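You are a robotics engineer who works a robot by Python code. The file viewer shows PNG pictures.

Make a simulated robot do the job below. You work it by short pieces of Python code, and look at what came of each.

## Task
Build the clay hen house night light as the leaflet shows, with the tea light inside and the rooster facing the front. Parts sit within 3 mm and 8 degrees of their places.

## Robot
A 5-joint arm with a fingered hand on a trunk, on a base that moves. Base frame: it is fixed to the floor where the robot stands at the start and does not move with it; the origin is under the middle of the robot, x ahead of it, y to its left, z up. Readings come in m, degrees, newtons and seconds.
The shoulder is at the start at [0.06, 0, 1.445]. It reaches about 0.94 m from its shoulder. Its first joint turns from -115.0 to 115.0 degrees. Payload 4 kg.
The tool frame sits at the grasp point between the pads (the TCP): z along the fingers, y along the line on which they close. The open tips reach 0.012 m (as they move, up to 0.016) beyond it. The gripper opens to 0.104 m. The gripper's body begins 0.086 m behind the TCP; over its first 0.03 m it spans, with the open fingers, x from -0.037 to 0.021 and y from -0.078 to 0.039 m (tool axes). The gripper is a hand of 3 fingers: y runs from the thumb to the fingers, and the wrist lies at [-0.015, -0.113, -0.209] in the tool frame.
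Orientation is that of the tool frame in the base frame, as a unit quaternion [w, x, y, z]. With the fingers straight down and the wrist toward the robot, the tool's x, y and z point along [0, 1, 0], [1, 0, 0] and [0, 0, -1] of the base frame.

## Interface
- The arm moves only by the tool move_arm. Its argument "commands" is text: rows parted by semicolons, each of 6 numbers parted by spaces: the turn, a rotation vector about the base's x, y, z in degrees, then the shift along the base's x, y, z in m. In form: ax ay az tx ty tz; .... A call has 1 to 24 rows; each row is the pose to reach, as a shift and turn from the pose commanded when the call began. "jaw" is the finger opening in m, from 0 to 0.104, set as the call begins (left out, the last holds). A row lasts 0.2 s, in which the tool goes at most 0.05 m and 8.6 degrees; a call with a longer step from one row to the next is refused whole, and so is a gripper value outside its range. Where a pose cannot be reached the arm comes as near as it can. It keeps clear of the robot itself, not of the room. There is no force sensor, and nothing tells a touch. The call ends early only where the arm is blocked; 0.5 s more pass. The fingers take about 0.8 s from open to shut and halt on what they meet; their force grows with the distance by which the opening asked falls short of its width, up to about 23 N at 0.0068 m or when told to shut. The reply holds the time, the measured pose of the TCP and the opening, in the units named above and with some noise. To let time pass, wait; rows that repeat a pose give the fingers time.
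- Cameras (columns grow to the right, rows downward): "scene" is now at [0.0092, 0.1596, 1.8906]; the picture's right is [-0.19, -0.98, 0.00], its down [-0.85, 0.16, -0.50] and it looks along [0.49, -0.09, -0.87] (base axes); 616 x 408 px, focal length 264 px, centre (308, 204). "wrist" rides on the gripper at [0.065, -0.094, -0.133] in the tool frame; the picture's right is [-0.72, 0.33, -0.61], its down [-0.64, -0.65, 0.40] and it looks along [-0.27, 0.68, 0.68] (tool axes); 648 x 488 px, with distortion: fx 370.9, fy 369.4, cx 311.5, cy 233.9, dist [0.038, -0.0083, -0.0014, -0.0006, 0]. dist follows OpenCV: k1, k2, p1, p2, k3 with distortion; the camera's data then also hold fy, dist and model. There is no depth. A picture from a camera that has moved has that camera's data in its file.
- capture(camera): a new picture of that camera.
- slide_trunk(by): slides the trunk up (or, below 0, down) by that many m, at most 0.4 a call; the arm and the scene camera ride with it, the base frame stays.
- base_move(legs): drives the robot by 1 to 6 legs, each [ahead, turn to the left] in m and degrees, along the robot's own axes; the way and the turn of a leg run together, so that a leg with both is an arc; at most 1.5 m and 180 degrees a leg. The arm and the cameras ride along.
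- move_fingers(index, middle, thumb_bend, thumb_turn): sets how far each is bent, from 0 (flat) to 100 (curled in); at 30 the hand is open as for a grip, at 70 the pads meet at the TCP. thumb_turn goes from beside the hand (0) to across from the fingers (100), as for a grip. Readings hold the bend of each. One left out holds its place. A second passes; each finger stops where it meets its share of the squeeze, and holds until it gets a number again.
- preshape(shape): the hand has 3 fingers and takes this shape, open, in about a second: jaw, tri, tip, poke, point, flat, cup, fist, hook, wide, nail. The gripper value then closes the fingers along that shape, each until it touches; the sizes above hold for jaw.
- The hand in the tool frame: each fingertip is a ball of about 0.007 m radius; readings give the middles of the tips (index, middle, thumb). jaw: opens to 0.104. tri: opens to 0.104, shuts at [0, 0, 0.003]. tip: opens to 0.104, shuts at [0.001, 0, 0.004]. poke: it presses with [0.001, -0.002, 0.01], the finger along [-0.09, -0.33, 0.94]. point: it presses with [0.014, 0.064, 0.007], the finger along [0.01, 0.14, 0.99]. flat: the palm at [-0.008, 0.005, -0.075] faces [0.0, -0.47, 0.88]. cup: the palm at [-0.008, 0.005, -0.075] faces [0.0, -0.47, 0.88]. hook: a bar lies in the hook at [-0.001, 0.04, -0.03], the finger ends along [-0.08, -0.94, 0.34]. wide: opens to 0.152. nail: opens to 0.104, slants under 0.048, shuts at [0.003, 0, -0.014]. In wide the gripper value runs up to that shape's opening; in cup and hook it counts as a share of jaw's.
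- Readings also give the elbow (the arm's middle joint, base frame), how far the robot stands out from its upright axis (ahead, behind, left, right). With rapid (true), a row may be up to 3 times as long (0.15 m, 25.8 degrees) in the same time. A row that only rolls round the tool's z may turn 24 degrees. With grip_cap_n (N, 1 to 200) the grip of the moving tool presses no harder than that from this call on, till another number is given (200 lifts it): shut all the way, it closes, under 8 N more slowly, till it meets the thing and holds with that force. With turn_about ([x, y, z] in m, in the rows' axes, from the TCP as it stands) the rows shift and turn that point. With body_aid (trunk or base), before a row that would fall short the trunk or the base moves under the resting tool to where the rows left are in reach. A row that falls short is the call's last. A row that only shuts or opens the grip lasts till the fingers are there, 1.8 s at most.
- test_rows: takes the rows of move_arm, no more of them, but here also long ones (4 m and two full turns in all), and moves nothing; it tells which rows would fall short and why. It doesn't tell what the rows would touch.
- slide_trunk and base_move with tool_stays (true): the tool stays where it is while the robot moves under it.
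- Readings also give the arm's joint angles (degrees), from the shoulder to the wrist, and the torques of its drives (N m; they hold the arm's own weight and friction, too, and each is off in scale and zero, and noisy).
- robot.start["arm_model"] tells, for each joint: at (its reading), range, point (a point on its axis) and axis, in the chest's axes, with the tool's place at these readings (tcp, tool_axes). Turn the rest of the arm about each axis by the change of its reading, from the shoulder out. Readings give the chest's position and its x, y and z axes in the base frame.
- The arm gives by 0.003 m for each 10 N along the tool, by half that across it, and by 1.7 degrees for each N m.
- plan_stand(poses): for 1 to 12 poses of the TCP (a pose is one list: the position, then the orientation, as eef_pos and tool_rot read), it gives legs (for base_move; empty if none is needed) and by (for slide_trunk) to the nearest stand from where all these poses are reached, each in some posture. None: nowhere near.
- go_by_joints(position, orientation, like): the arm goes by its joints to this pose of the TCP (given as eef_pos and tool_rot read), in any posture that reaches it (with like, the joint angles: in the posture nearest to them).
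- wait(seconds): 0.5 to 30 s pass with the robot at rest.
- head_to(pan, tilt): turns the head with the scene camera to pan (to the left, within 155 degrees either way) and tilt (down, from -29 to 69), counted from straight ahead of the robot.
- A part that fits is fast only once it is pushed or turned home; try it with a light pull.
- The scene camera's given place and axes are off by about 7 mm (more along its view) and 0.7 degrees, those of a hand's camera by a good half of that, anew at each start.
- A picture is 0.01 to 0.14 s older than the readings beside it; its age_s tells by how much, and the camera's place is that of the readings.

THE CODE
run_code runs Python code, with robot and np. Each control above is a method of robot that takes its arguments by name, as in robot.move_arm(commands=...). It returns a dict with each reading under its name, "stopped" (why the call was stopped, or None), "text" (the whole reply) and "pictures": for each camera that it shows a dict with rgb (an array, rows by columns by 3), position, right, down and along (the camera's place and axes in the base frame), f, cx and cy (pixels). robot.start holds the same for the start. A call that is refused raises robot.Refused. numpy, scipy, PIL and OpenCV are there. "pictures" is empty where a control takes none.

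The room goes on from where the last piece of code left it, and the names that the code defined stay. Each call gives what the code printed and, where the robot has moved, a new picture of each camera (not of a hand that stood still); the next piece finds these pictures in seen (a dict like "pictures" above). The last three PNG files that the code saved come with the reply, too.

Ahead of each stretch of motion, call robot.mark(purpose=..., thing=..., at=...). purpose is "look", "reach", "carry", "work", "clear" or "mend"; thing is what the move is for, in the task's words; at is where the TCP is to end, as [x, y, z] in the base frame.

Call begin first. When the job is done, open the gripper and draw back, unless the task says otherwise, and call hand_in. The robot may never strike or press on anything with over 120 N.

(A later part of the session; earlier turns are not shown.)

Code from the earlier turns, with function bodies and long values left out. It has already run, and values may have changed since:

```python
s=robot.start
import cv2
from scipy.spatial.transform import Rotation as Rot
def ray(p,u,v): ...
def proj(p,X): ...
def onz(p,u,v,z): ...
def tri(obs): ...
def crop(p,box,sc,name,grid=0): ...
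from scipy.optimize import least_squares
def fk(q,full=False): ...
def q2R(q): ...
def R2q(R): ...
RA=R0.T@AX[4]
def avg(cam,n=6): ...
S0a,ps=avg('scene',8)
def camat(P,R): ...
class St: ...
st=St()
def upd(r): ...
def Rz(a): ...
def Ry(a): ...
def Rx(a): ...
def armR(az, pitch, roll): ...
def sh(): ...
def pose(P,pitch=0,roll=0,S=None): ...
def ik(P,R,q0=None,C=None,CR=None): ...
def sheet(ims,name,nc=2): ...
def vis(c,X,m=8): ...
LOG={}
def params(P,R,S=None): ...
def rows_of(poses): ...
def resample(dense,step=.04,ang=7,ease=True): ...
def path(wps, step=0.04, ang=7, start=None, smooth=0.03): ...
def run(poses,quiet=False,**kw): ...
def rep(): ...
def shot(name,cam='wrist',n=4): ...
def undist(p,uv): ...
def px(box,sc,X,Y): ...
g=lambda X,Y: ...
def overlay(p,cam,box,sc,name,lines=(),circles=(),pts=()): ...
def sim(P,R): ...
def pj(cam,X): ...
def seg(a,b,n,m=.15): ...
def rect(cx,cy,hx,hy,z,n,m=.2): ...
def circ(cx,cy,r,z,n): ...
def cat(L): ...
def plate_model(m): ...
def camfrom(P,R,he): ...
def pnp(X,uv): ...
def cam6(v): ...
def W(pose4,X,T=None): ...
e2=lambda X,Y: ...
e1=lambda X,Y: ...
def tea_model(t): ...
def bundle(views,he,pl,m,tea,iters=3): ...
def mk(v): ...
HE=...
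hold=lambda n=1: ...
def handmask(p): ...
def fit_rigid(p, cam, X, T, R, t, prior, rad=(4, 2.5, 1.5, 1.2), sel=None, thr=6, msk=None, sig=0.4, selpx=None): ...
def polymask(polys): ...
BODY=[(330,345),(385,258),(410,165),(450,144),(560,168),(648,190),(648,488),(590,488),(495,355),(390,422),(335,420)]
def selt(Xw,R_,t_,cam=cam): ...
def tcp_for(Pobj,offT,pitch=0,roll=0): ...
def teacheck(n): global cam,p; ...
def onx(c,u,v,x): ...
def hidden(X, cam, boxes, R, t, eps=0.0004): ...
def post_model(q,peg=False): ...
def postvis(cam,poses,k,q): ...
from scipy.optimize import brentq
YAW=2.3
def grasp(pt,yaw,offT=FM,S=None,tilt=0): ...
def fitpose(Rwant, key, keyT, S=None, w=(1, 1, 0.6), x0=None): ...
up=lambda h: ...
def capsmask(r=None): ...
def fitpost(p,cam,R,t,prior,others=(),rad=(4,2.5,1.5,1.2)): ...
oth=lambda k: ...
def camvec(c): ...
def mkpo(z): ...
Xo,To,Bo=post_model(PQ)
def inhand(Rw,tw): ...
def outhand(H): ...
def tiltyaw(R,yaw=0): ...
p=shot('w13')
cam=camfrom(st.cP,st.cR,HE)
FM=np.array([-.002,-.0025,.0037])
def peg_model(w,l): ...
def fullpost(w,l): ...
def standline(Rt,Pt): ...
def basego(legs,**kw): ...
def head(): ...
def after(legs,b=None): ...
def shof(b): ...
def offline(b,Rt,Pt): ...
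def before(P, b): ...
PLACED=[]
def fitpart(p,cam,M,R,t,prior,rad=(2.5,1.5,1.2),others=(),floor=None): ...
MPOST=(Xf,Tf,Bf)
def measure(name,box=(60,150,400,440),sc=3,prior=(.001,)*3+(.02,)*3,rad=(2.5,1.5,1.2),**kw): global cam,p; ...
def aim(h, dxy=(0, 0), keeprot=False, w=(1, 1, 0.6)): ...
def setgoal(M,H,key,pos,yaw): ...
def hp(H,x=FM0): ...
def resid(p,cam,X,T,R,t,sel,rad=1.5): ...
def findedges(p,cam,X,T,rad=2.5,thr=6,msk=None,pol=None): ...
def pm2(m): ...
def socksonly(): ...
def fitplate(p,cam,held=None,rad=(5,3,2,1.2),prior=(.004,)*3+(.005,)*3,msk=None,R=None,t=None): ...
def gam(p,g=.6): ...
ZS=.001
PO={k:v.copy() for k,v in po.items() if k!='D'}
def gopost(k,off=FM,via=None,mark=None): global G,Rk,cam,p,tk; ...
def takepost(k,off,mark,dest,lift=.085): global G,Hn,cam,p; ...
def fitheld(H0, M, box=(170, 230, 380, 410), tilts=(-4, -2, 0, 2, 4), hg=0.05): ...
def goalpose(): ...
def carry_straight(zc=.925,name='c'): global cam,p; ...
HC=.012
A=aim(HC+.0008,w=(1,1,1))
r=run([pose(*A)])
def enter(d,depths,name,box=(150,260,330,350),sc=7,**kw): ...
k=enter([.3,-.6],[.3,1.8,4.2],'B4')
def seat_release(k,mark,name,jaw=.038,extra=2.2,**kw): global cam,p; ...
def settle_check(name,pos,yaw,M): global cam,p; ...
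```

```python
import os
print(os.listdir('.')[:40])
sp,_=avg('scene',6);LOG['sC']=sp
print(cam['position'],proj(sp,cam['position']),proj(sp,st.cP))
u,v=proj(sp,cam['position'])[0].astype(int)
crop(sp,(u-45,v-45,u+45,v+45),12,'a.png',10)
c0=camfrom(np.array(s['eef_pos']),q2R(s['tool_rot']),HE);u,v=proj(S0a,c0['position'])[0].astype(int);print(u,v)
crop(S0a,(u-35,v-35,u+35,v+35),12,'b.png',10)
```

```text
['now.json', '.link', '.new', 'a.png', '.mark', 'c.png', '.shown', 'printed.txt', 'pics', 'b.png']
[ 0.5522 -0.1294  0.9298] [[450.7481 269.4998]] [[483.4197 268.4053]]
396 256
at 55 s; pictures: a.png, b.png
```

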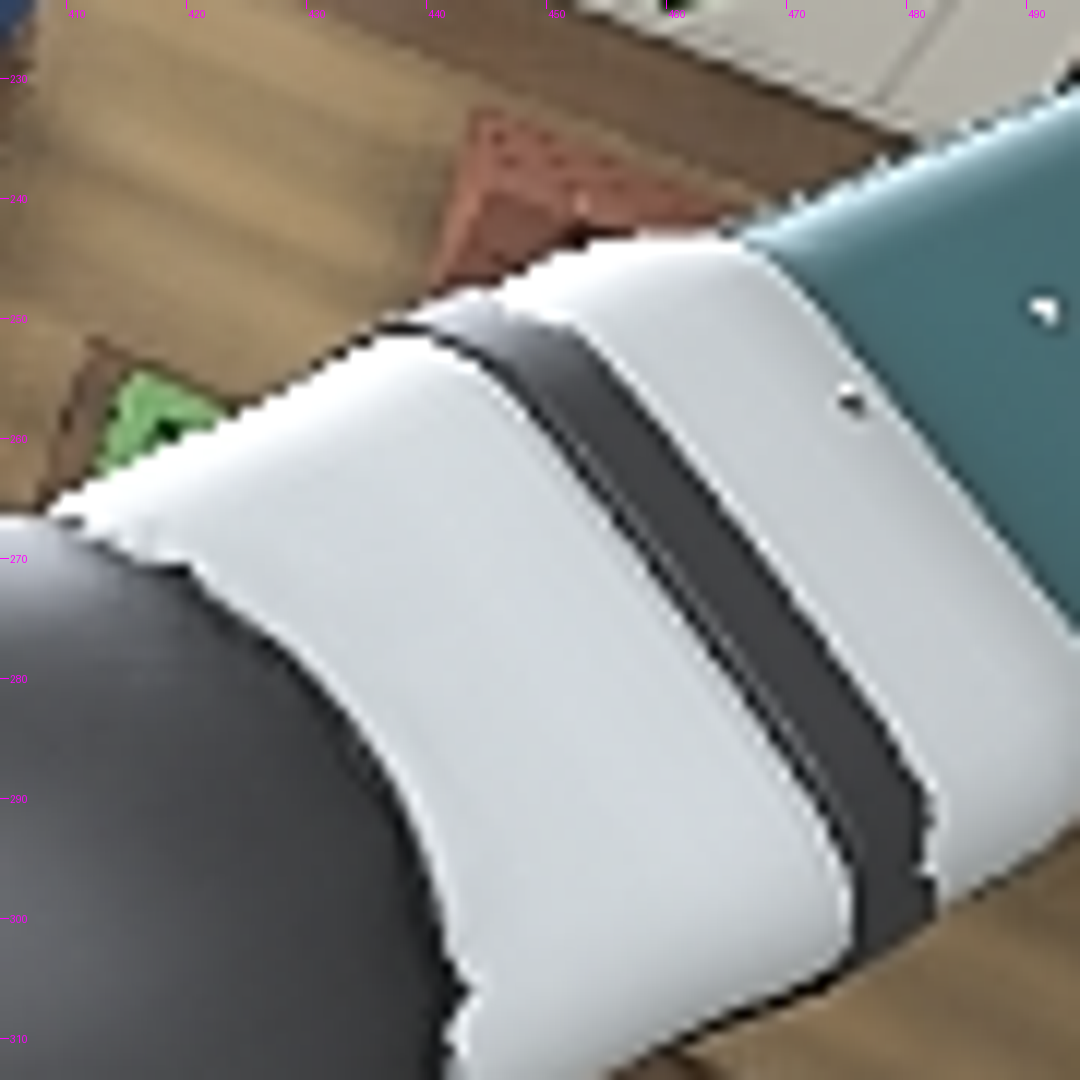

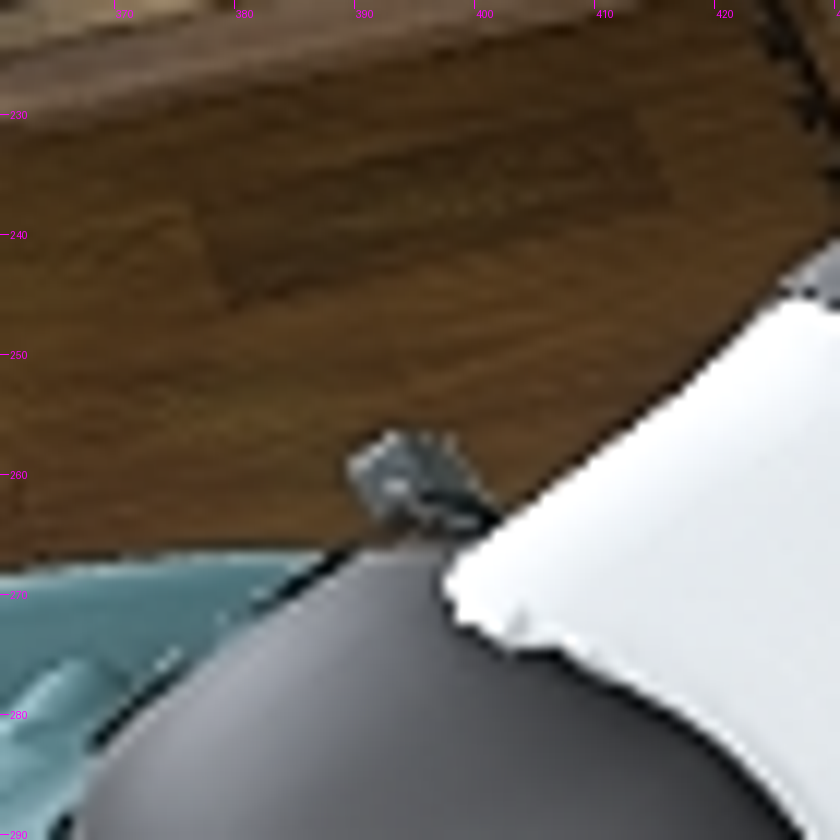

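```python
takepost('C',FM,'post for the back left corner',[.613,-.045,.842])
setgoal(MPOST,Hn,[0,0,-.0106],[.036,.046,ZS],180)
Rt,Pt=goalpose();print(Pt,standline(Rt,Pt));a=brentq(lambda a:offline(after([[a,0]]),Rt,Pt),-.5,.5);b=after([[a,0]]);print(a,b,shof(b),params(Pt,Rt,shof(b)))
for dz in(0,-.05,-.1,-.15):
    for h in(0,.085):print(dz,h,*ik(Pt+up(h),Rt,np.array([78,110,30,90,125.]),C=np.r_[b[:2],st.C[2]+dz],CR=Rz(b[2])))
```

```text
t 55.8 P [ 0.6487 -0.2584  0.8379] err mm [-1.0622  2.3546  1.0644] rot [0.09 0.12 0.24] w 0.0392 q [ 77.   98.6  73.5 -43.6 -53.3] chest 1.4458
t 57.3 P [ 0.6488 -0.2584  0.8379] err mm [-0.9622  2.3546  1.0644] rot [0.09 0.12 0.24] w 0.0148 q [ 77.   98.6  73.5 -43.6 -53.3] chest 1.4458
[[0.0061, 0.0114, 0.0044], [-0.0114, 0.0113, 0.0037], [0.0004, -0.0175, 0.0028]] 0.0148
t 59.0 P [ 0.6495 -0.2597  0.9212] err mm [-0.2622  1.0546 -0.6356] rot [-0.09  0.09  0.16] w 0.0101 q [ 77.1  84.1  89.8 -45.4 -53.3] chest 1.4458
 fit n 42 med px 0.23 d mm [-0.2  -0.54 -0.02] deg [-0.24  0.82 -1.03] sd [0.32 0.43 0.33] [0.98 0.8  0.39]
turn in hand [ -3.78   5.25 -24.93] hp [-3.23  6.42 51.95] was [ 2.66  0.03 49.99]
[ 0.6204 -0.0541  0.8458] (array([ 0.7876, -0.0947,  1.011 ]), np.float64(171.4446002759245), np.float64(54.55845314728653))
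-0.1510795031828115 [ 0.0381 -0.0272 39.6933] [0.0843 0.0111 1.4458] (np.float64(-91.55928139415457), np.float64(133.36870534516993), np.float64(7.994375425802628e-15), np.float64(-8.555399724075494))
0 0 [ 48.112  115.3278  12.3087  75.8321 135.3961] [ -4.4549   4.9427   4.0965 -24.0345 -19.7704  -1.4592]
0 0.085 [ 48.1565 108.7624  12.3096  91.5786 134.7427] [ -3.2105   3.5399   2.2339 -16.9725 -13.8957  -0.9079]
-0.05 0 [ 48.1399 111.4006  12.3074  85.4206 134.988 ] [ -3.6644   4.0513   2.8667 -19.686  -16.1442  -1.1071]
-0.05 0.085 [ 48.1768 105.1009  12.3068  99.7271 134.4389] [ -2.651    2.9115   1.5423 -13.51   -11.0414  -0.6751]
-0.1 0 [ 48.163  107.6533  12.3088  94.0988 134.6462] [ -3.0332   3.3405   2.0036 -15.8844 -12.997   -0.8322]
-0.1 0.085 [ 48.1937 101.5068  12.3068 107.2082 134.1831] [ -2.1653   2.3688   1.0301 -10.5024  -8.5741  -0.4918]
-0.15 0 [ 48.1822 104.0176  12.3074 102.0373 134.3574] [ -2.4986   2.7408   1.3724 -12.5607 -10.2616  -0.6153]
-0.15 0.085 [ 48.2073  97.9285  12.3072 114.0855 133.9717] [-1.7382  1.8946  0.6514 -7.9453 -6.4838 -0.3495]
at 59 s; pictures: scene, wrist, a.png
```

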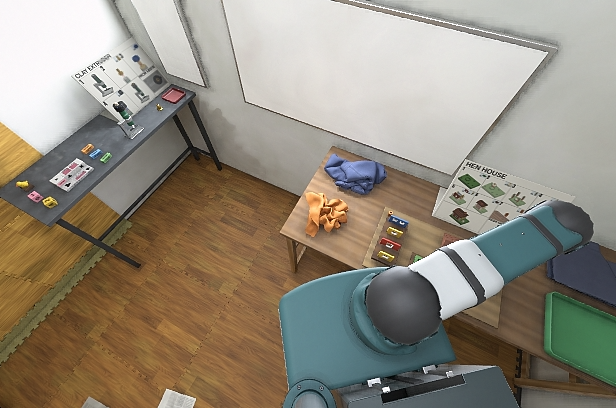

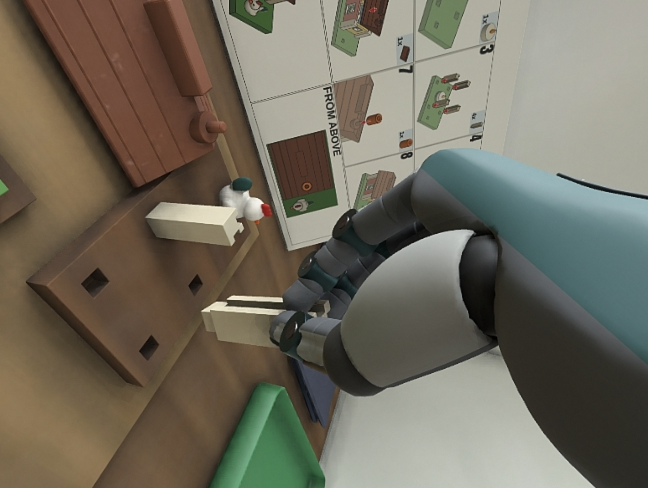

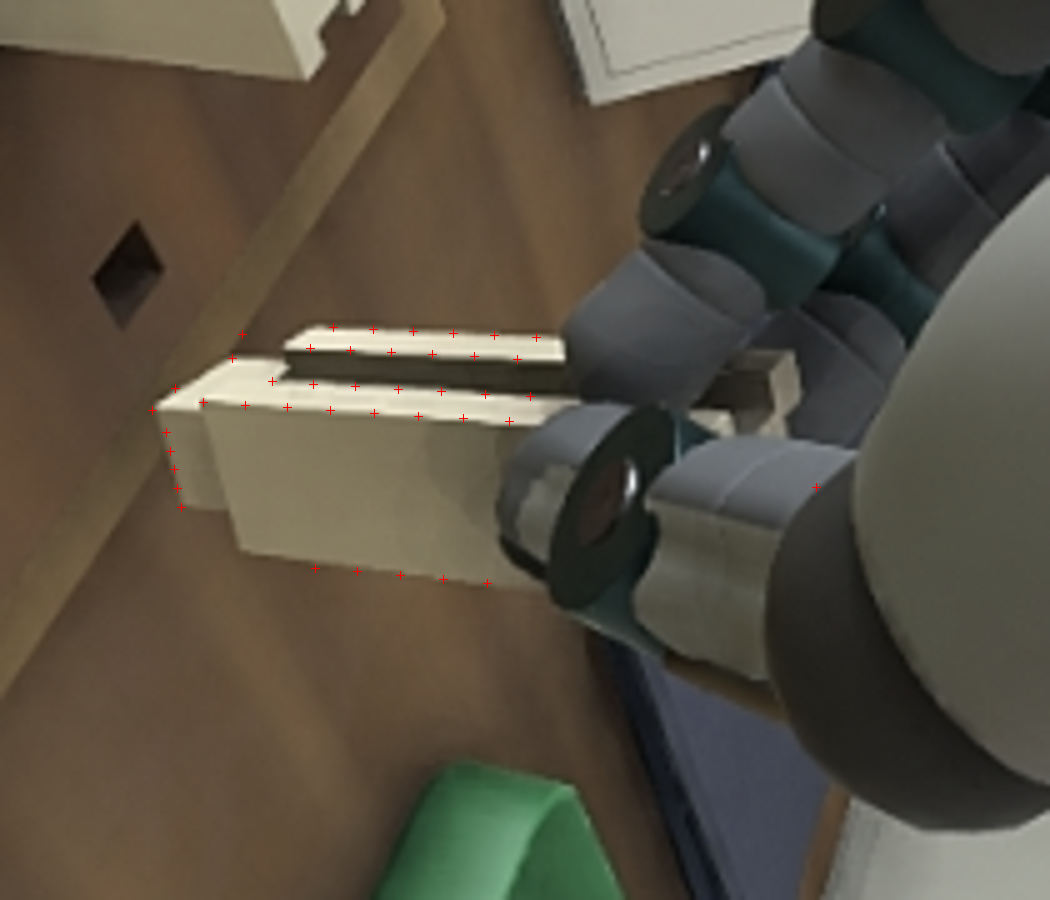

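```python
print(st.r['fingertips'],st.r['bend'])
def capsmask(r=None):
    tips=np.array((r or st.r)['fingertips']);ct=camfrom(np.zeros(3),np.eye(3),HE);m_=polymask([BODY])
    def cap(a,b,ra,rb):
        for t in np.linspace(0,1,12):
            X=a+(b-a)*t;u=pj(ct,X)[0];dd=X-ct['position'];rad=(ra+(rb-ra)*t)*371/(dd@ct['along'])*1.04+1.5
            cv2.circle(m_,(int(round(u[0])),int(round(u[1]))),int(rad),0,-1)
    for i in(0,1):
        t=tips[i];k=np.array([t[0],t[1]*.45+.031,-.028]);cap(t,k,.007,.0105);cap(k,np.array([t[0],.04,-.07]),.0105,.012)
    t=tips[2];k=np.array([0,t[1]*.55-.0245,-.0205]);cap(t,k,.0082,.0125);cap(k,np.array([0,-.047,-.05]),.012,.014)
    return m_
def pnp_part(cam,R,t,X,uv,prior):
    f=lambda z:np.r_[((pj(cam,np.array(X)@(Rot.from_rotvec(z[3:]).as_matrix()@R).T+t+z[:3])-uv)/.5).ravel(),z/np.array(prior)]
    o=least_squares(f,np.zeros(6),x_scale=1e-3);print('pnp',(o.fun[:-6]*.5).round(1));return Rot.from_rotvec(o.x[3:]).as_matrix()@R,t+o.x[:3]
h=.00885;g_=.0038;H_=.0618;pw=.006;pl_=-.0106
Xc=[(-h,h,0),(-h,-h,0),(h,h,0),(g_,h,0),(-pw,pw,pl_),(-pw,-pw,pl_),(pw,pw,pl_),(h,h,H_),(g_,h,H_)]
uvc=np.array([px((170,230),5,*u) for u in[(204,403),(242,550),(320,326),(284,345),(157,409),(184,504),(232,359),(793,351),(768,376)]])
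R_,t_=pnp_part(cam,*outhand(st.H),Xc,uvc,[.005]*3+[.2]*3)
R_,t_,P_=fitpart(p,cam,MPOST,R_,t_,[.001]*3+[.03]*3,rad=(1.5,1.2));st.H=inhand(R_,t_);print(tiltyaw(R_,YAW),hp(st.H))
for t in np.array(st.r['fingertips']):print(hp(st.H,t))
overlay(p,cam,(190,270,350,365),8,'a.png',pts=P_,circles=[(st.cP+st.cR@t,.007) for t in np.array(st.r['fingertips'])])
Rt,Pt=goalpose();print(Pt,standline(Rt,Pt))
```

```text
[[0.0064, 0.0031, 0.0005], [-0.0118, 0.0097, 0.003], [0.0026, -0.011, 0.0014]] [72.0, 67.0, 65.0, 100.0]
pnp [-0.5 -0.5  0.3  0.1 -1.1  0.4 -0.1  0.5  0.1 -0.5  0.4  0.2  0.6 -0.2  0.1  0.1  0.2 -0.1]
 fit n 68 med px 0.11 d mm [-0.59  0.81  0.38] deg [ 0.25  0.37 -0.16] sd [0.3  0.45 0.38] [0.46 0.39 0.32]
[-11.58  -5.25 -23.97] [-0.01  4.88 52.12]
[-0.9  14.29 51.13]
[12.48  1.23 56.73]
[-12.14   5.04  52.55]
[ 0.6167 -0.0525  0.8466] (array([ 0.7465, -0.0767,  1.0452]), np.float64(174.61077239420794), np.float64(42.31587740486234))
at 59 s; pictures: a.png
```

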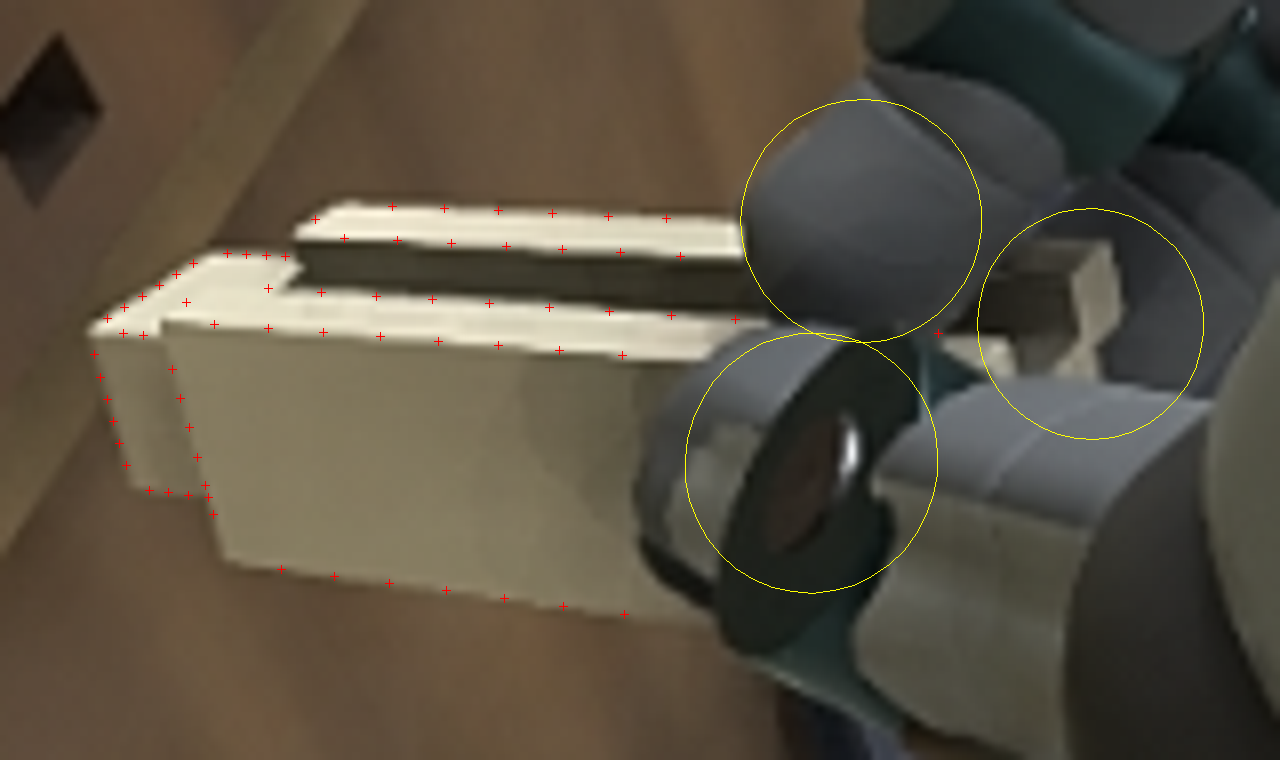

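```python
PV_=-np.degrees(np.arctan2(RA[1],RA[2]));print(PV_)
a2=brentq(lambda a:offline(after([[.1,-115.7],[a,0]]),Rt,Pt),-.3,.3);legs=[[.1,-115.7],[a2,0]];b=after(legs);print(legs,b,shof(b))
pe=params(Pt,Rt,shof(b));print(pe,ik(Pt,Rt,np.array([-70,100,50,70,130.]),C=np.r_[b[:2],st.C[2]],CR=Rz(b[2])))
Pm=np.array([.635,-.16,.945]);pp=path([(Pm,PV_,35)],step=.04,ang=7.5);print(len(pp),robot.test_rows(commands=rows_of(pp))['text'])
print(params(*pp[-1],shof(b)))
r=run(pp);print(r['fingertips'],params(st.P,st.R))
p=shot('C1');cam=camfrom(st.cP,st.cR,HE);R_,t_,P_=fitpart(p,cam,MPOST,*outhand(st.H),[.001]*3+[.03]*3);overlay(p,cam,(190,270,350,365),8,'a.png',pts=P_)
```

```text
-37.000828246868046
[[0.1, -115.7], [0.015534726157312606, 0]] [  0.2378   0.0281 -76.0067] [ 0.2523 -0.0301  1.4458]
(np.float64(-79.31670565173033), np.float64(138.6378137713783), np.float64(1.5539469007010628e-15), np.float64(-5.38922760579206)) (array([-70.6292,  98.1466,  60.1757,  64.0015, 138.6482]), array([ 0.0009, -0.0003,  0.    , -0.0019, -0.0055,  0.0062]))
15 every row is in reach
fingertips at the last pose, as now bent (base frame): [[0.641, -0.158, 0.943], [0.625, -0.168, 0.936], [0.634, -0.149, 0.951]]
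(np.float64(-37.001439511824586), np.float64(46.444412480542574), np.float64(-0.003019454906745166), np.float64(-23.852822003730566))
t 62.5 P [ 0.6352 -0.1602  0.9447] err mm [ 0.2 -0.2 -0.3] rot [-0.25 -0.36  0.11] w 0.0055 q [75.1 77.1 77.1 25.5 34.9] chest 1.4458
[[0.0046, 0.0003, 0.0002], [-0.0111, 0.0103, 0.0043], [-0.0008, -0.0112, 0.0023]] (np.float64(-36.56235219149178), np.float64(34.89436347960055), np.float64(0.0006063120027305471), np.float64(-35.29360625485905))
 fit n 16 med px 0.44 d mm [-1.44 -0.25 -0.04] deg [ 0.28 -0.33 -0.72] sd [0.34 0.23 0.92] [1.26 1.16 0.73]
at 62 s; pictures: scene, wrist, a.png
```

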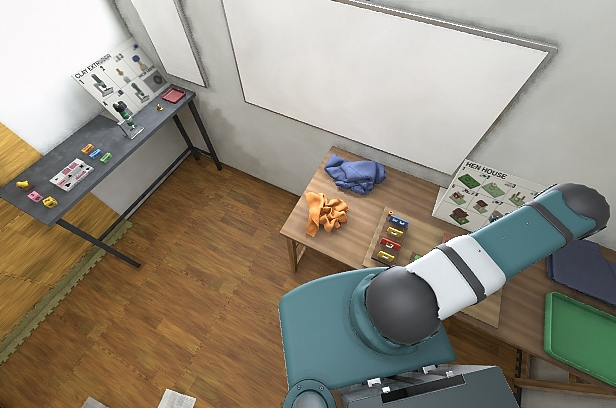

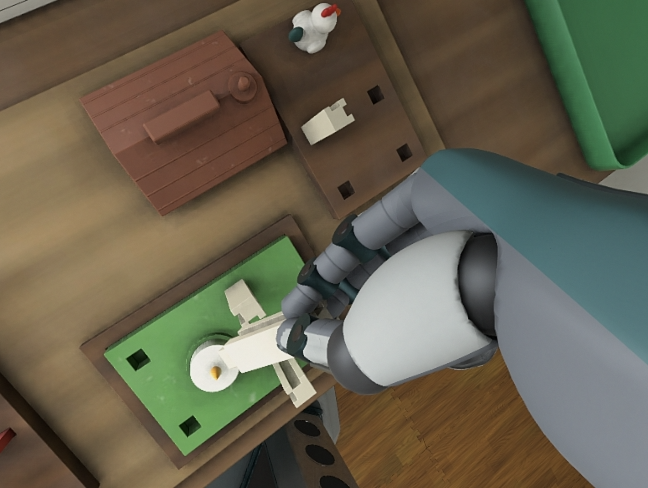

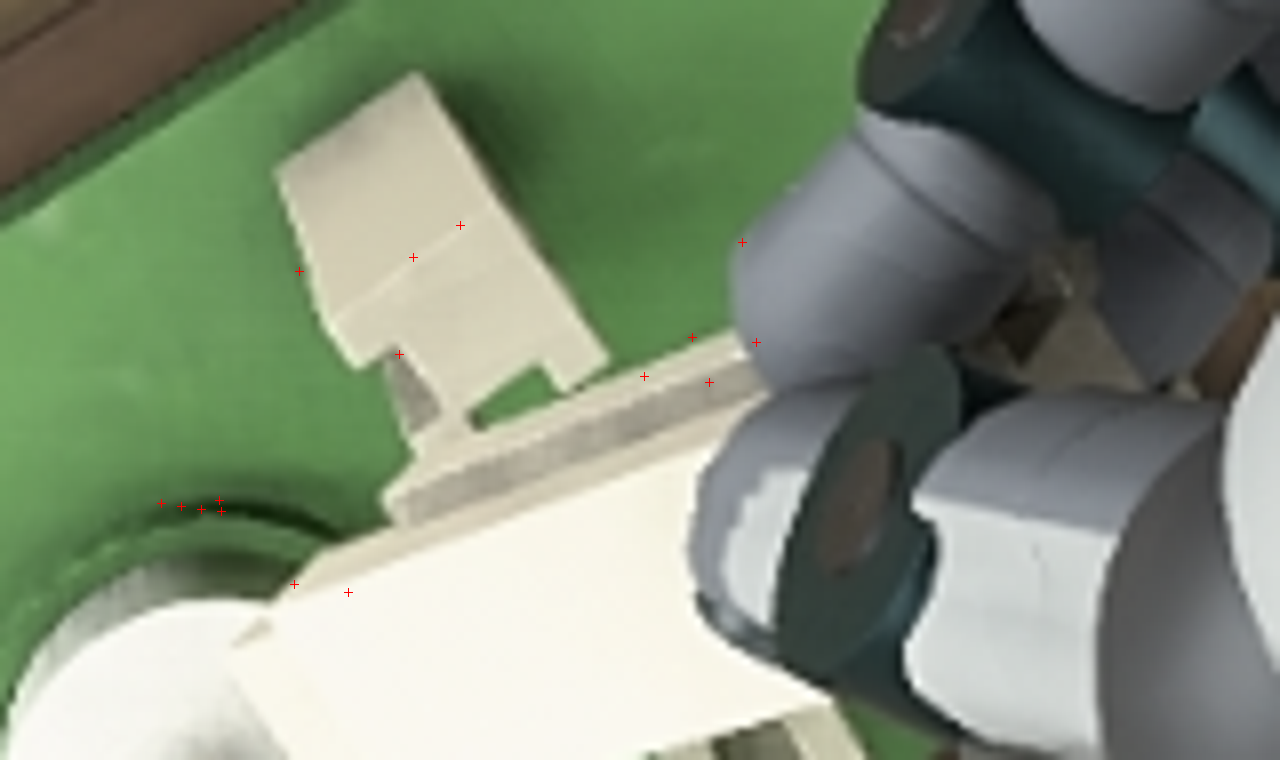

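```python
print(st.r['bend'])
q=dict(p);q['rgb']=np.clip((p['rgb'].astype(float)-130)*2,0,255).astype(np.uint8)
crop(q,(205,295,345,385),9,'a.png',10);crop(p,(205,295,345,385),9,'b.png',10)
```

```text
[73.0, 67.0, 66.0, 100.0]
at 62 s; pictures: a.png, b.png
```

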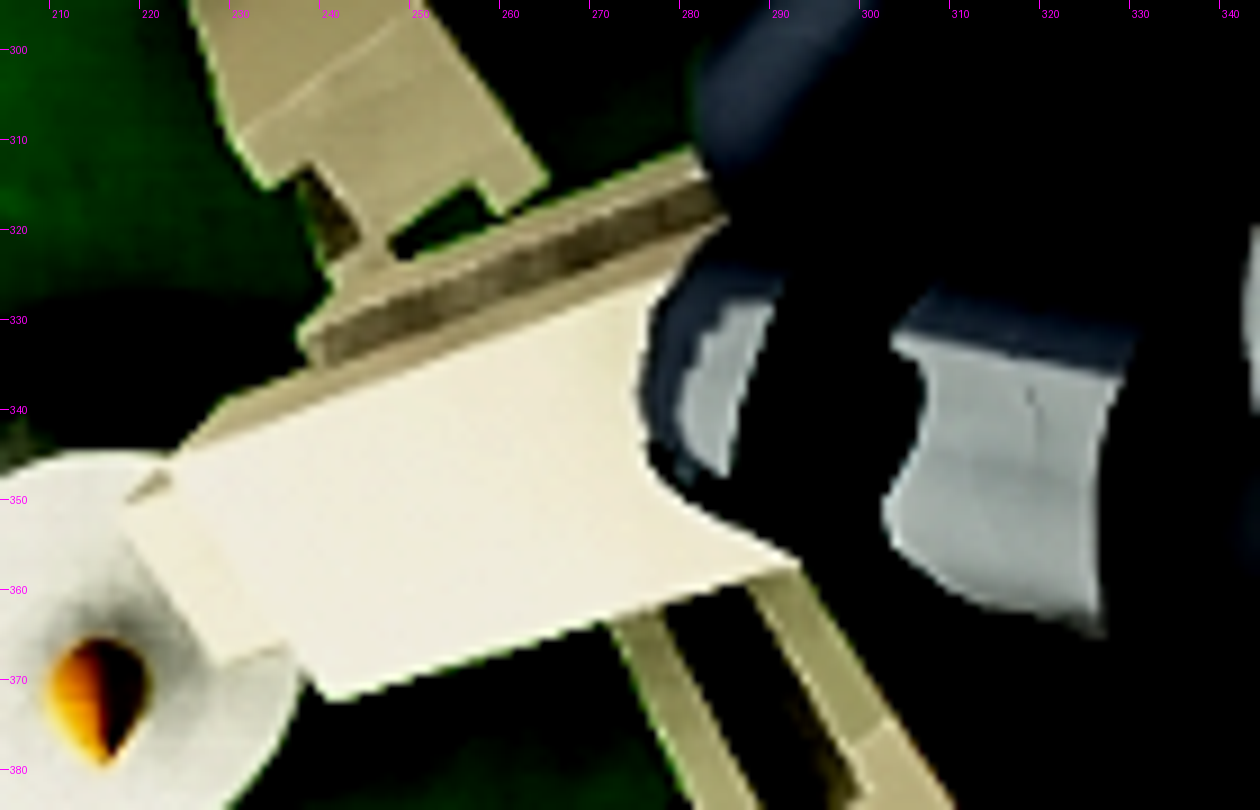

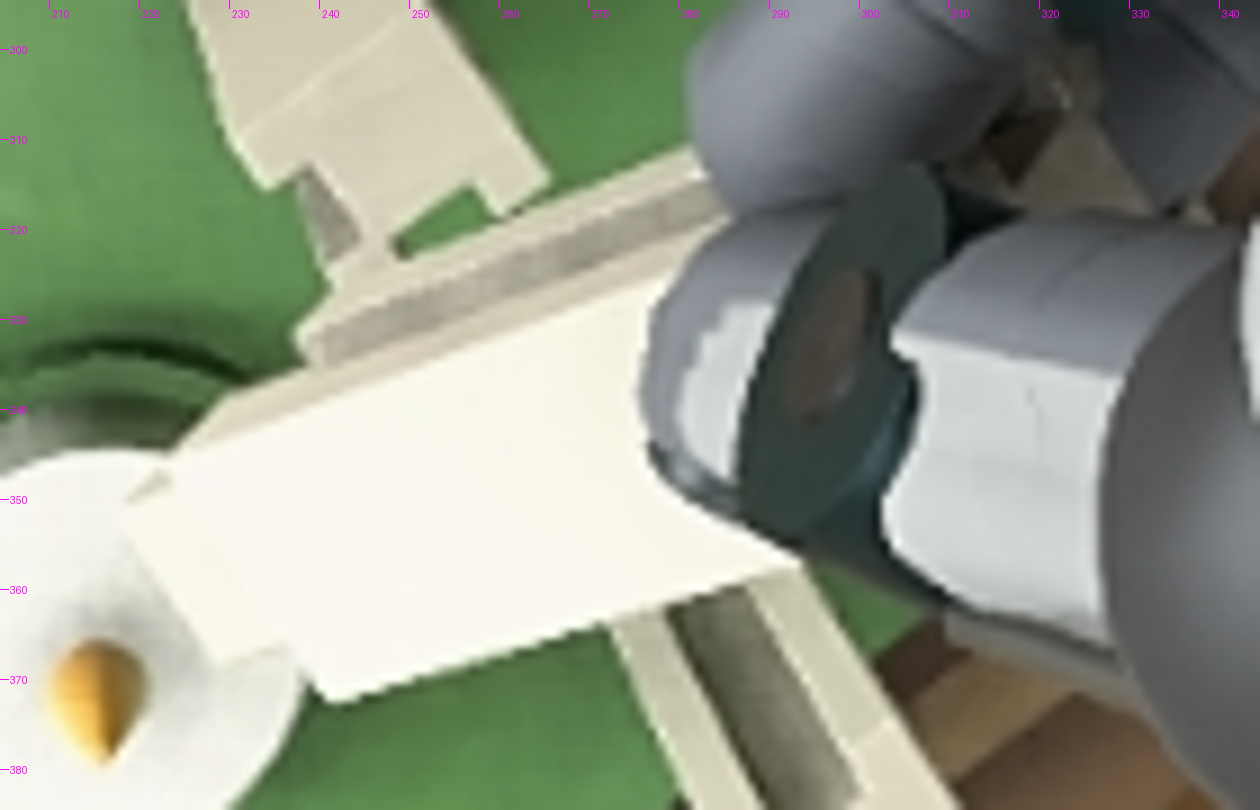

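```python
Xc=[(-h,h,0),(-h,-h,0),(g_,h,0),(-g_,h,0),(-pw,pw,pl_),(-pw,-pw,pl_)]
uvc=np.array([px((205,295),9,*u) for u in[(172,457),(330,704),(295,335),(225,402),(122,503),(218,670)]])
Ro,to=outhand(st.H);gp=to+Ro@[0,.003,.054]
f=lambda z:np.r_[((pj(cam,(np.array(Xc)@Ro.T+to-gp)@Rot.from_rotvec(z[3:]).as_matrix().T+gp+z[:3])-uvc)/.5).ravel(),z[:3]/.002]
o=least_squares(f,np.zeros(6),x_scale=1e-3);D=Rot.from_rotvec(o.x[3:]).as_matrix();print(o.fun.round(1),o.x[:3]*1000,np.degrees(Ro.T@o.x[3:]))
R_,t_,P_=fitpart(p,cam,MPOST,D@Ro,gp+D@(to-gp)+o.x[:3],[.001]*3+[.03]*3,rad=(1.5,1.2));Hc=inhand(R_,t_);print(hp(Hc))
for t in np.array(st.r['fingertips']):print(hp(Hc,t))
overlay(p,cam,(205,295,345,385),9,'a.png',pts=P_,circles=[(st.cP+st.cR@t,.007) for t in np.array(st.r['fingertips'])])
Hold=st.H;st.H=Hc
print('post axis in tool',Hc[0][:,2],'roll axis in post',Hc[0].T@RA)
Rt,Pt=goalpose();print(Pt,standline(Rt,Pt))
```

```text
[-0.4 -0.4 -0.3 -0.1  1.1 -0.3 -0.3  0.7 -1.   0.7  0.7 -0.5 -0.5 -0.9 -0.1] [-1.0314 -1.8121 -0.1485] [-20.7118   1.9445   3.4543]
 fit n 58 med px 0.17 d mm [ 0.08  0.32 -0.13] deg [ 0.63 -1.12  0.62] sd [0.23 0.1  0.6 ] [0.44 0.25 0.35]
[-1.51  6.66 52.11]
[-3.81 13.31 54.62]
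[10.98  1.29 54.26]
[-12.62   4.36  51.77]
post axis in tool [-0.1451  0.1374 -0.9798] roll axis in post [ 0.7049  0.1153 -0.6998]
[ 0.6181 -0.0533  0.8475] (array([ 0.7551, -0.018 ,  1.0395]), np.float64(-168.6003355344177), np.float64(45.40931926267792))
at 62 s; pictures: a.png
```

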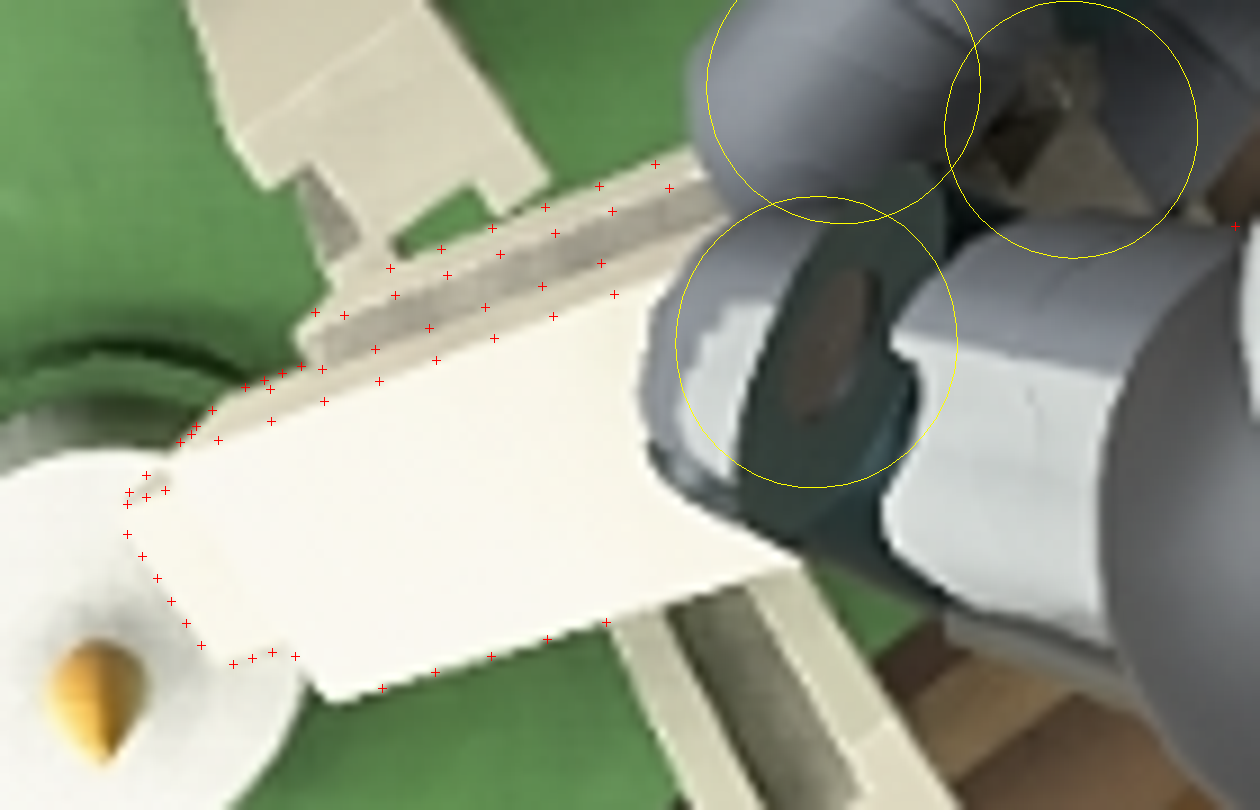

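```python
a2=brentq(lambda a:offline(after([[.1,-115.7],[a,0]]),Rt,Pt),-.3,.3);legs=[[.1,-115.7],[a2,0]];b=after(legs);print(legs,b,shof(b))
pe=params(Pt,Rt,shof(b));print(pe,ik(Pt,Rt,np.array([-70,100,50,70,130.]),C=np.r_[b[:2],st.C[2]],CR=Rz(b[2])))
keep=(st.cP.copy(),st.cR.copy())
r=basego(legs,tool_stays=True);print(r['text']);print(st.P-keep[0],params(st.P,st.R))
p=shot('C2');cam=camfrom(st.cP,st.cR,HE);R_,t_,P_=fitpart(p,cam,MPOST,*outhand(st.H),[.001]*3+[.03]*3);overlay(p,cam,(205,295,345,385),9,'a.png',pts=P_)
```

```text
[[0.1, -115.7], [0.10307502092551704, 0]] [  0.2589  -0.0568 -76.0067] [ 0.2734 -0.1151  1.4458]
(np.float64(-82.41014750954594), np.float64(168.15715740530328), np.float64(-1.6909581954515745e-14), np.float64(11.399664465582298)) (array([-87.4161,  98.7708,  60.2818,  66.3645, 168.1658]), array([ 0.0009, -0.    ,  0.    , -0.0002, -0.0047,  0.0057]))
stopped None base [  0.2659  -0.0522 -74.4   ] chest [ 0.2643 -0.0537  1.4454] -74.21 sh [ 0.2806 -0.1114  1.4454]
t 81.2 P [ 0.6347 -0.1584  0.945 ] err mm [0. 0. 0.] rot [0. 0. 0.] w 0.0016 q [-60.6  68.2 112.7  -1.2  56.6] chest 1.4454
time_s: 81.2
eef_pos: [0.6347, -0.1584, 0.945]
tool_rot: [-0.311, 0.935, 0.164, -0.052]
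width: 0.0016
shape: jaw
bend: [72.0, 66.0, 68.0, 100.0]
fingertips: [[0.0049, -0.0003, 0.001], [-0.0131, 0.0107, 0.0047], [0.0016, -0.0086, 0.0026]]
joint angles: [-60.6, 68.2, 0.0, 112.7, 0.0, -1.2, 56.6]
joint torques: [0.14, -18.09, -0.28, -0.37, 0.03, -0.14, 0.06]
elbow: [0.6025, -0.1914, 1.5328]
trunk travel left (down, up): [-0.958, 0.032]
robot x, y, heading: [0.2659, -0.0522, -74.4]
stands out: [0.3, 0.286, 0.41, 0.326]
chest position: [0.2643, -0.0537, 1.4454]
chest axes: [[0.2721, -0.9623, 0.0003], [0.9623, 0.2721, -0.0002], [0.0001, 0.0004, 1.0]]
head pan, tilt: [-10.8, 60.2]
[-0.0003  0.0016  0.    ] (np.float64(-36.6366640424979), np.float64(56.61143849587321), np.float64(-0.06197158996277879), np.float64(-13.582577598049216))
 fit n 22 med px 0.39 d mm [-0.06  0.27  1.42] deg [1.57 0.43 1.92] sd [0.34 0.19 0.91] [1.21 0.53 0.68]
at 81 s; pictures: scene, wrist, a.png
```

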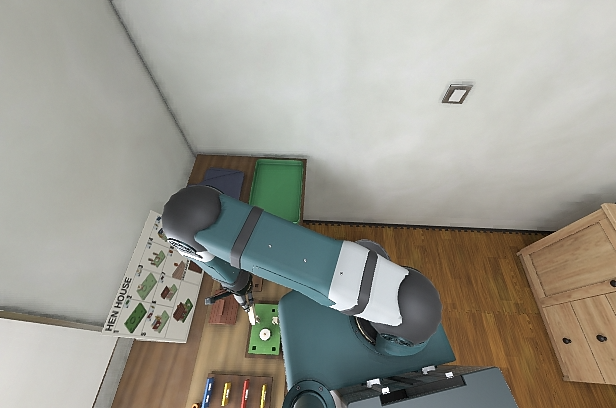

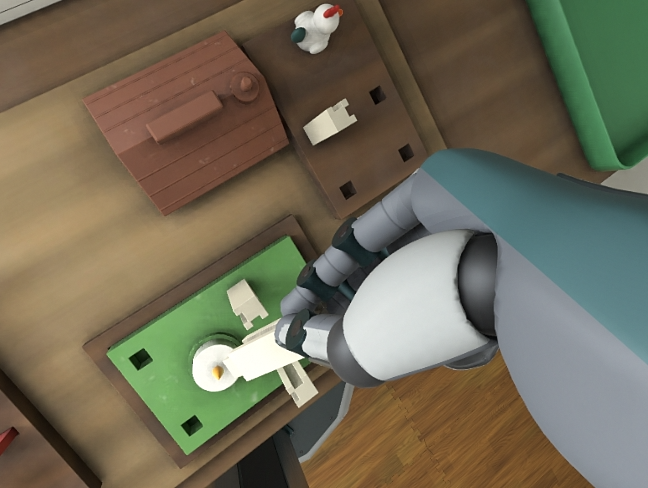

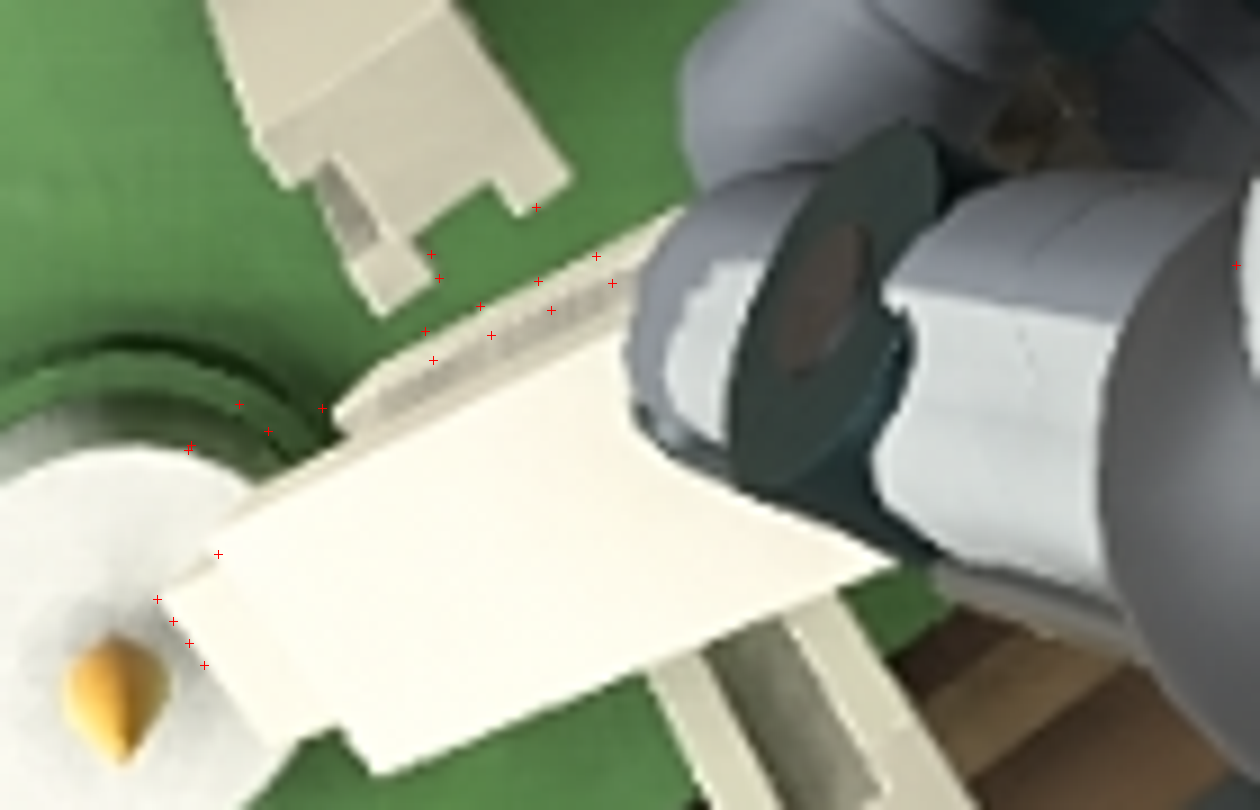

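```python
def refit(Xc,uvs,box=(205,295,345,385),sc=9):
    uvc=np.array([px(box[:2],sc,*u) for u in uvs])
    Ro,to=outhand(st.H);gp=to+Ro@[0,.003,.054]
    f=lambda z:np.r_[((pj(cam,(np.array(Xc)@Ro.T+to-gp)@Rot.from_rotvec(z[3:]).as_matrix().T+gp+z[:3])-uvc)/.5).ravel(),z[:3]/.003]
    o=least_squares(f,np.zeros(6),x_scale=1e-3);D=Rot.from_rotvec(o.x[3:]).as_matrix();print(o.fun.round(1),o.x[:3]*1000,np.degrees(Ro.T@o.x[3:]))
    R_,t_,P_=fitpart(p,cam,MPOST,D@Ro,gp+D@(to-gp)+o.x[:3],[.001]*3+[.03]*3,rad=(1.5,1.2));Hc=inhand(R_,t_);print(hp(Hc))
    for t in np.array(st.r['fingertips']):print(hp(Hc,t))
    overlay(p,cam,box,sc,'a.png',pts=P_,circles=[(st.cP+st.cR@t,.007) for t in np.array(st.r['fingertips'])]);return Hc
Hc=refit([(-h,-h,0),(g_,h,0),(-g_,h,0),(-pw,pw,pl_),(-pw,-pw,pl_),(-h,h,0)],[(376,779),(331,411),(252,489),(163,597),(280,752),(211,537)])
print('roll axis in post',Hc[0].T@RA)
Hold=st.H;st.H=Hc;Rt,Pt=goalpose();print(Pt,standline(Rt,Pt))
```

```text
[ 0.8 -0.3  0.2  0.4  1.1 -0.5  0.1 -0.1 -0.6  0.1 -1.5  0.4 -0.2  0.4 -0.2] [-0.5091  1.0819 -0.4957] [-5.5844 -0.8518 -0.9843]
 fit n 44 med px 0.10 d mm [0.09 0.19 0.25] deg [ 0.72 -0.15 -0.47] sd [0.29 0.16 0.72] [0.89 0.29 0.49]
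[-1.62  7.41 53.56]
[-4.56 13.85 55.77]
[12.05  0.34 55.  ]
[-10.97   8.05  53.02]
roll axis in post [ 0.701   0.1918 -0.6869]
[ 0.6183 -0.0537  0.8491] (array([0.7534, 0.0015, 1.0378]), np.float64(-162.57083182136884), np.float64(46.42920131058373))
at 81 s; pictures: a.png
```

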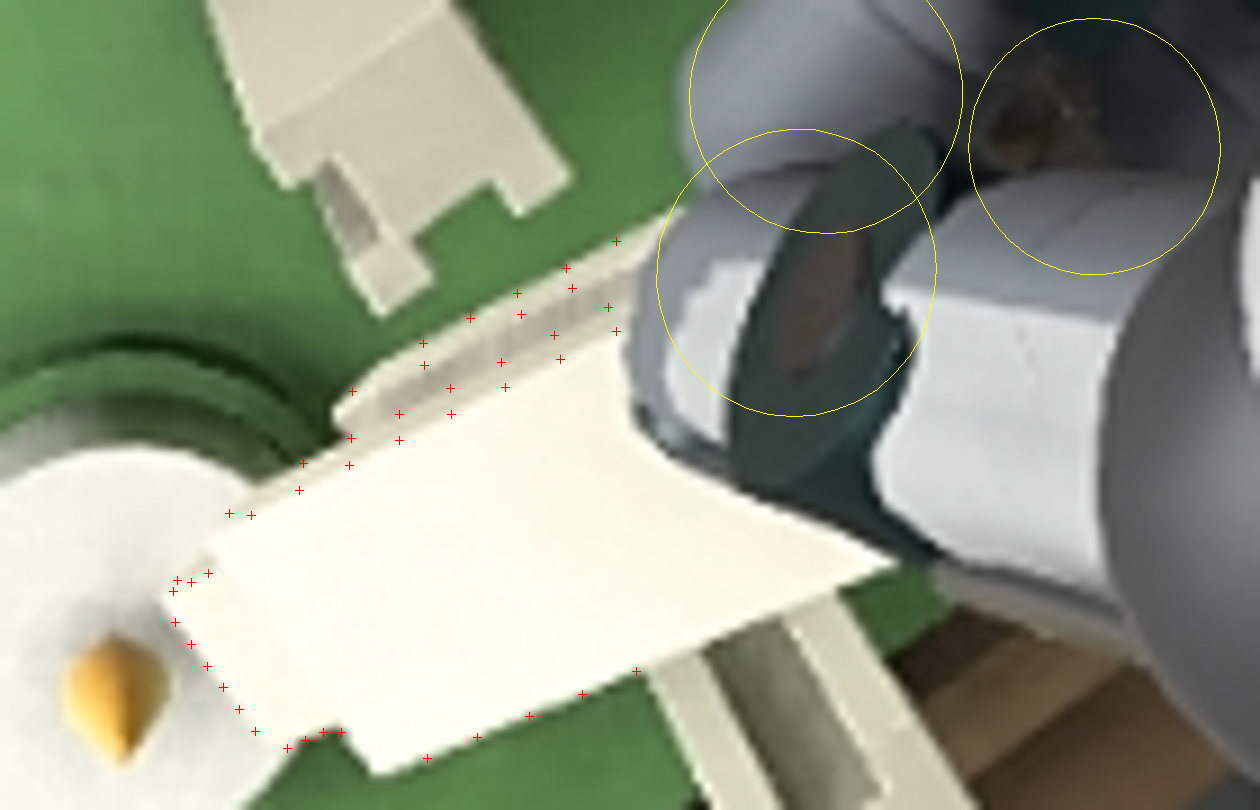

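```python
def fitpose(Rwant,key,keyT,S=None,w=(1,1,.6),x0=None):
    P0_=key-Rwant@keyT;x=np.array(params(P0_,Rwant,S)[:2])
    if x[1]<-150 and st.q[4]>0:x[1]+=360
    x[1]=np.clip(x[1],-170.5,170.5)
    def mkp(x):
        P=P0_
        for i in range(4):
            _,R=pose(P,x[0],x[1],S);P=key-R@keyT
        return P,R
    f=lambda x:np.degrees(Rot.from_matrix(mkp(x)[1]@Rwant.T).as_rotvec())*w
    o=least_squares(f,x,bounds=([-200,-171],[200,171]));P,R=mkp(o.x);return P,o.x[0],o.x[1],o.fun/w
keyT=st.H[1]+st.H[0]@st.key;K_=st.tp+st.Rp@st.tkey
for a in(0,.01,.02,.03,.04,.05):
    b=after([[a,0]]);print(a,b,fitpose(Rt,K_,keyT,shof(b),w=(1,1,1))[1:],params(Pt,Rt,shof(b))[:3])
```

```text
0 [  0.2643  -0.0537 -74.2112] (np.float64(-83.24811437172589), np.float64(170.99999999999997), array([ 3.0278,  0.5703, -3.8219])) (np.float64(-83.36033273034548), np.float64(172.44384367556992), np.float64(-2.895100306344667))
0.01 [  0.267   -0.0633 -74.2112] (np.float64(-83.2931915003136), np.float64(170.99999999999997), array([ 3.0083,  0.6583, -2.1474])) (np.float64(-83.39538653573445), np.float64(173.28398737935714), np.float64(-2.041946840399669))
0.02 [  0.2697  -0.0729 -74.2112] (np.float64(-83.33838763888272), np.float64(170.99999999999997), array([ 2.9871,  0.7461, -0.4675])) (np.float64(-83.41831635276874), np.float64(174.1150970638786), np.float64(-1.1876592008026488))
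0.03 [  0.2725  -0.0826 -74.2112] (np.float64(-83.38364463252012), np.float64(170.99999999999997), array([2.964 , 0.8336, 1.2149])) (np.float64(-83.42910822453896), np.float64(174.936559104126), np.float64(-0.33313291267693346))
0.04 [  0.2752  -0.0922 -74.2112] (np.float64(-83.42890388776763), np.float64(170.99999999999997), array([2.9393, 0.9206, 2.8969])) (np.float64(-83.42777827260294), np.float64(175.74779486273877), np.float64(0.5207360694912275))
0.05 [  0.2779  -0.1018 -74.2112] (np.float64(-83.47410687191466), np.float64(170.99999999999997), array([2.9129, 1.0071, 4.5755])) (np.float64(-83.41437253793622), np.float64(176.54826342424963), np.float64(1.3730562172632366))
at 81 s; pictures: none, as the robot has not moved
```

```python
st.cP=keep[0]+(st.P-keep[0])*.6
st.cP,st.cR=pose(st.cP,*params(st.P,st.R)[:2])
r=basego([[.024,0]])
A=aim(HC+.016,w=(1,1,1))
pp=path([(np.r_[A[0][:2],.935],A[1],A[2]-12),A],step=.04,ang=8,smooth=.05)
print(len(pp),robot.test_rows(commands=rows_of(pp))['text'][:300])
print(min((P+R@(st.H[1]+st.H[0]@st.key))[2] for P,R in pp[:-3]))
r=run(pp,grip_cap_n=11);print(r['fingertips'],r['bend'])
p=shot('C3');cam=camfrom(st.cP,st.cR,HE);R_,t_,P_=fitpart(p,cam,MPOST,*outhand(st.H),[.001]*3+[.03]*3);overlay(p,cam,(195,295,345,405),9,'a.png',pts=P_)
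```

```text
stopped None base [  0.2731  -0.0767 -74.1   ] chest [ 0.2711 -0.0771  1.4453] -74.18 sh [ 0.2875 -0.1348  1.4453]
t 82.6 P [ 0.6422 -0.1805  0.9456] err mm [0.467  1.9205 0.6293] rot [-0.05  0.09  0.25] w 0.0016 q [-60.6  68.2 112.7  -1.2  56.6] chest 1.4453
 aim [ 0.6192 -0.0572  0.8765] -83.36 171.0 left [2.98 0.78 0.26]
14 every row is in reach
fingertips at the last pose, as now bent (base frame): [[0.62, -0.061, 0.876], [0.604, -0.048, 0.875], [0.627, -0.054, 0.874]]
0.8742860230846689
t 85.9 P [ 0.6182 -0.0577  0.8767] err mm [-0.951  -0.4584  0.188 ] rot [-0.03  0.44  0.04] w 0.0032 q [-89.   93.1  68.1  65.5 171. ] chest 1.4465
[[0.0059, 0.0019, 0.0013], [-0.0127, 0.009, 0.0047], [-0.0002, -0.0117, 0.0022]] [72.0, 67.0, 67.0, 100.0]
 fit n 58 med px 0.20 d mm [0.14 1.13 0.42] deg [ 1.05 -0.56  1.35] sd [0.43 0.15 0.56] [0.22 0.52 0.37]
at 86 s; pictures: scene, wrist, a.png
```

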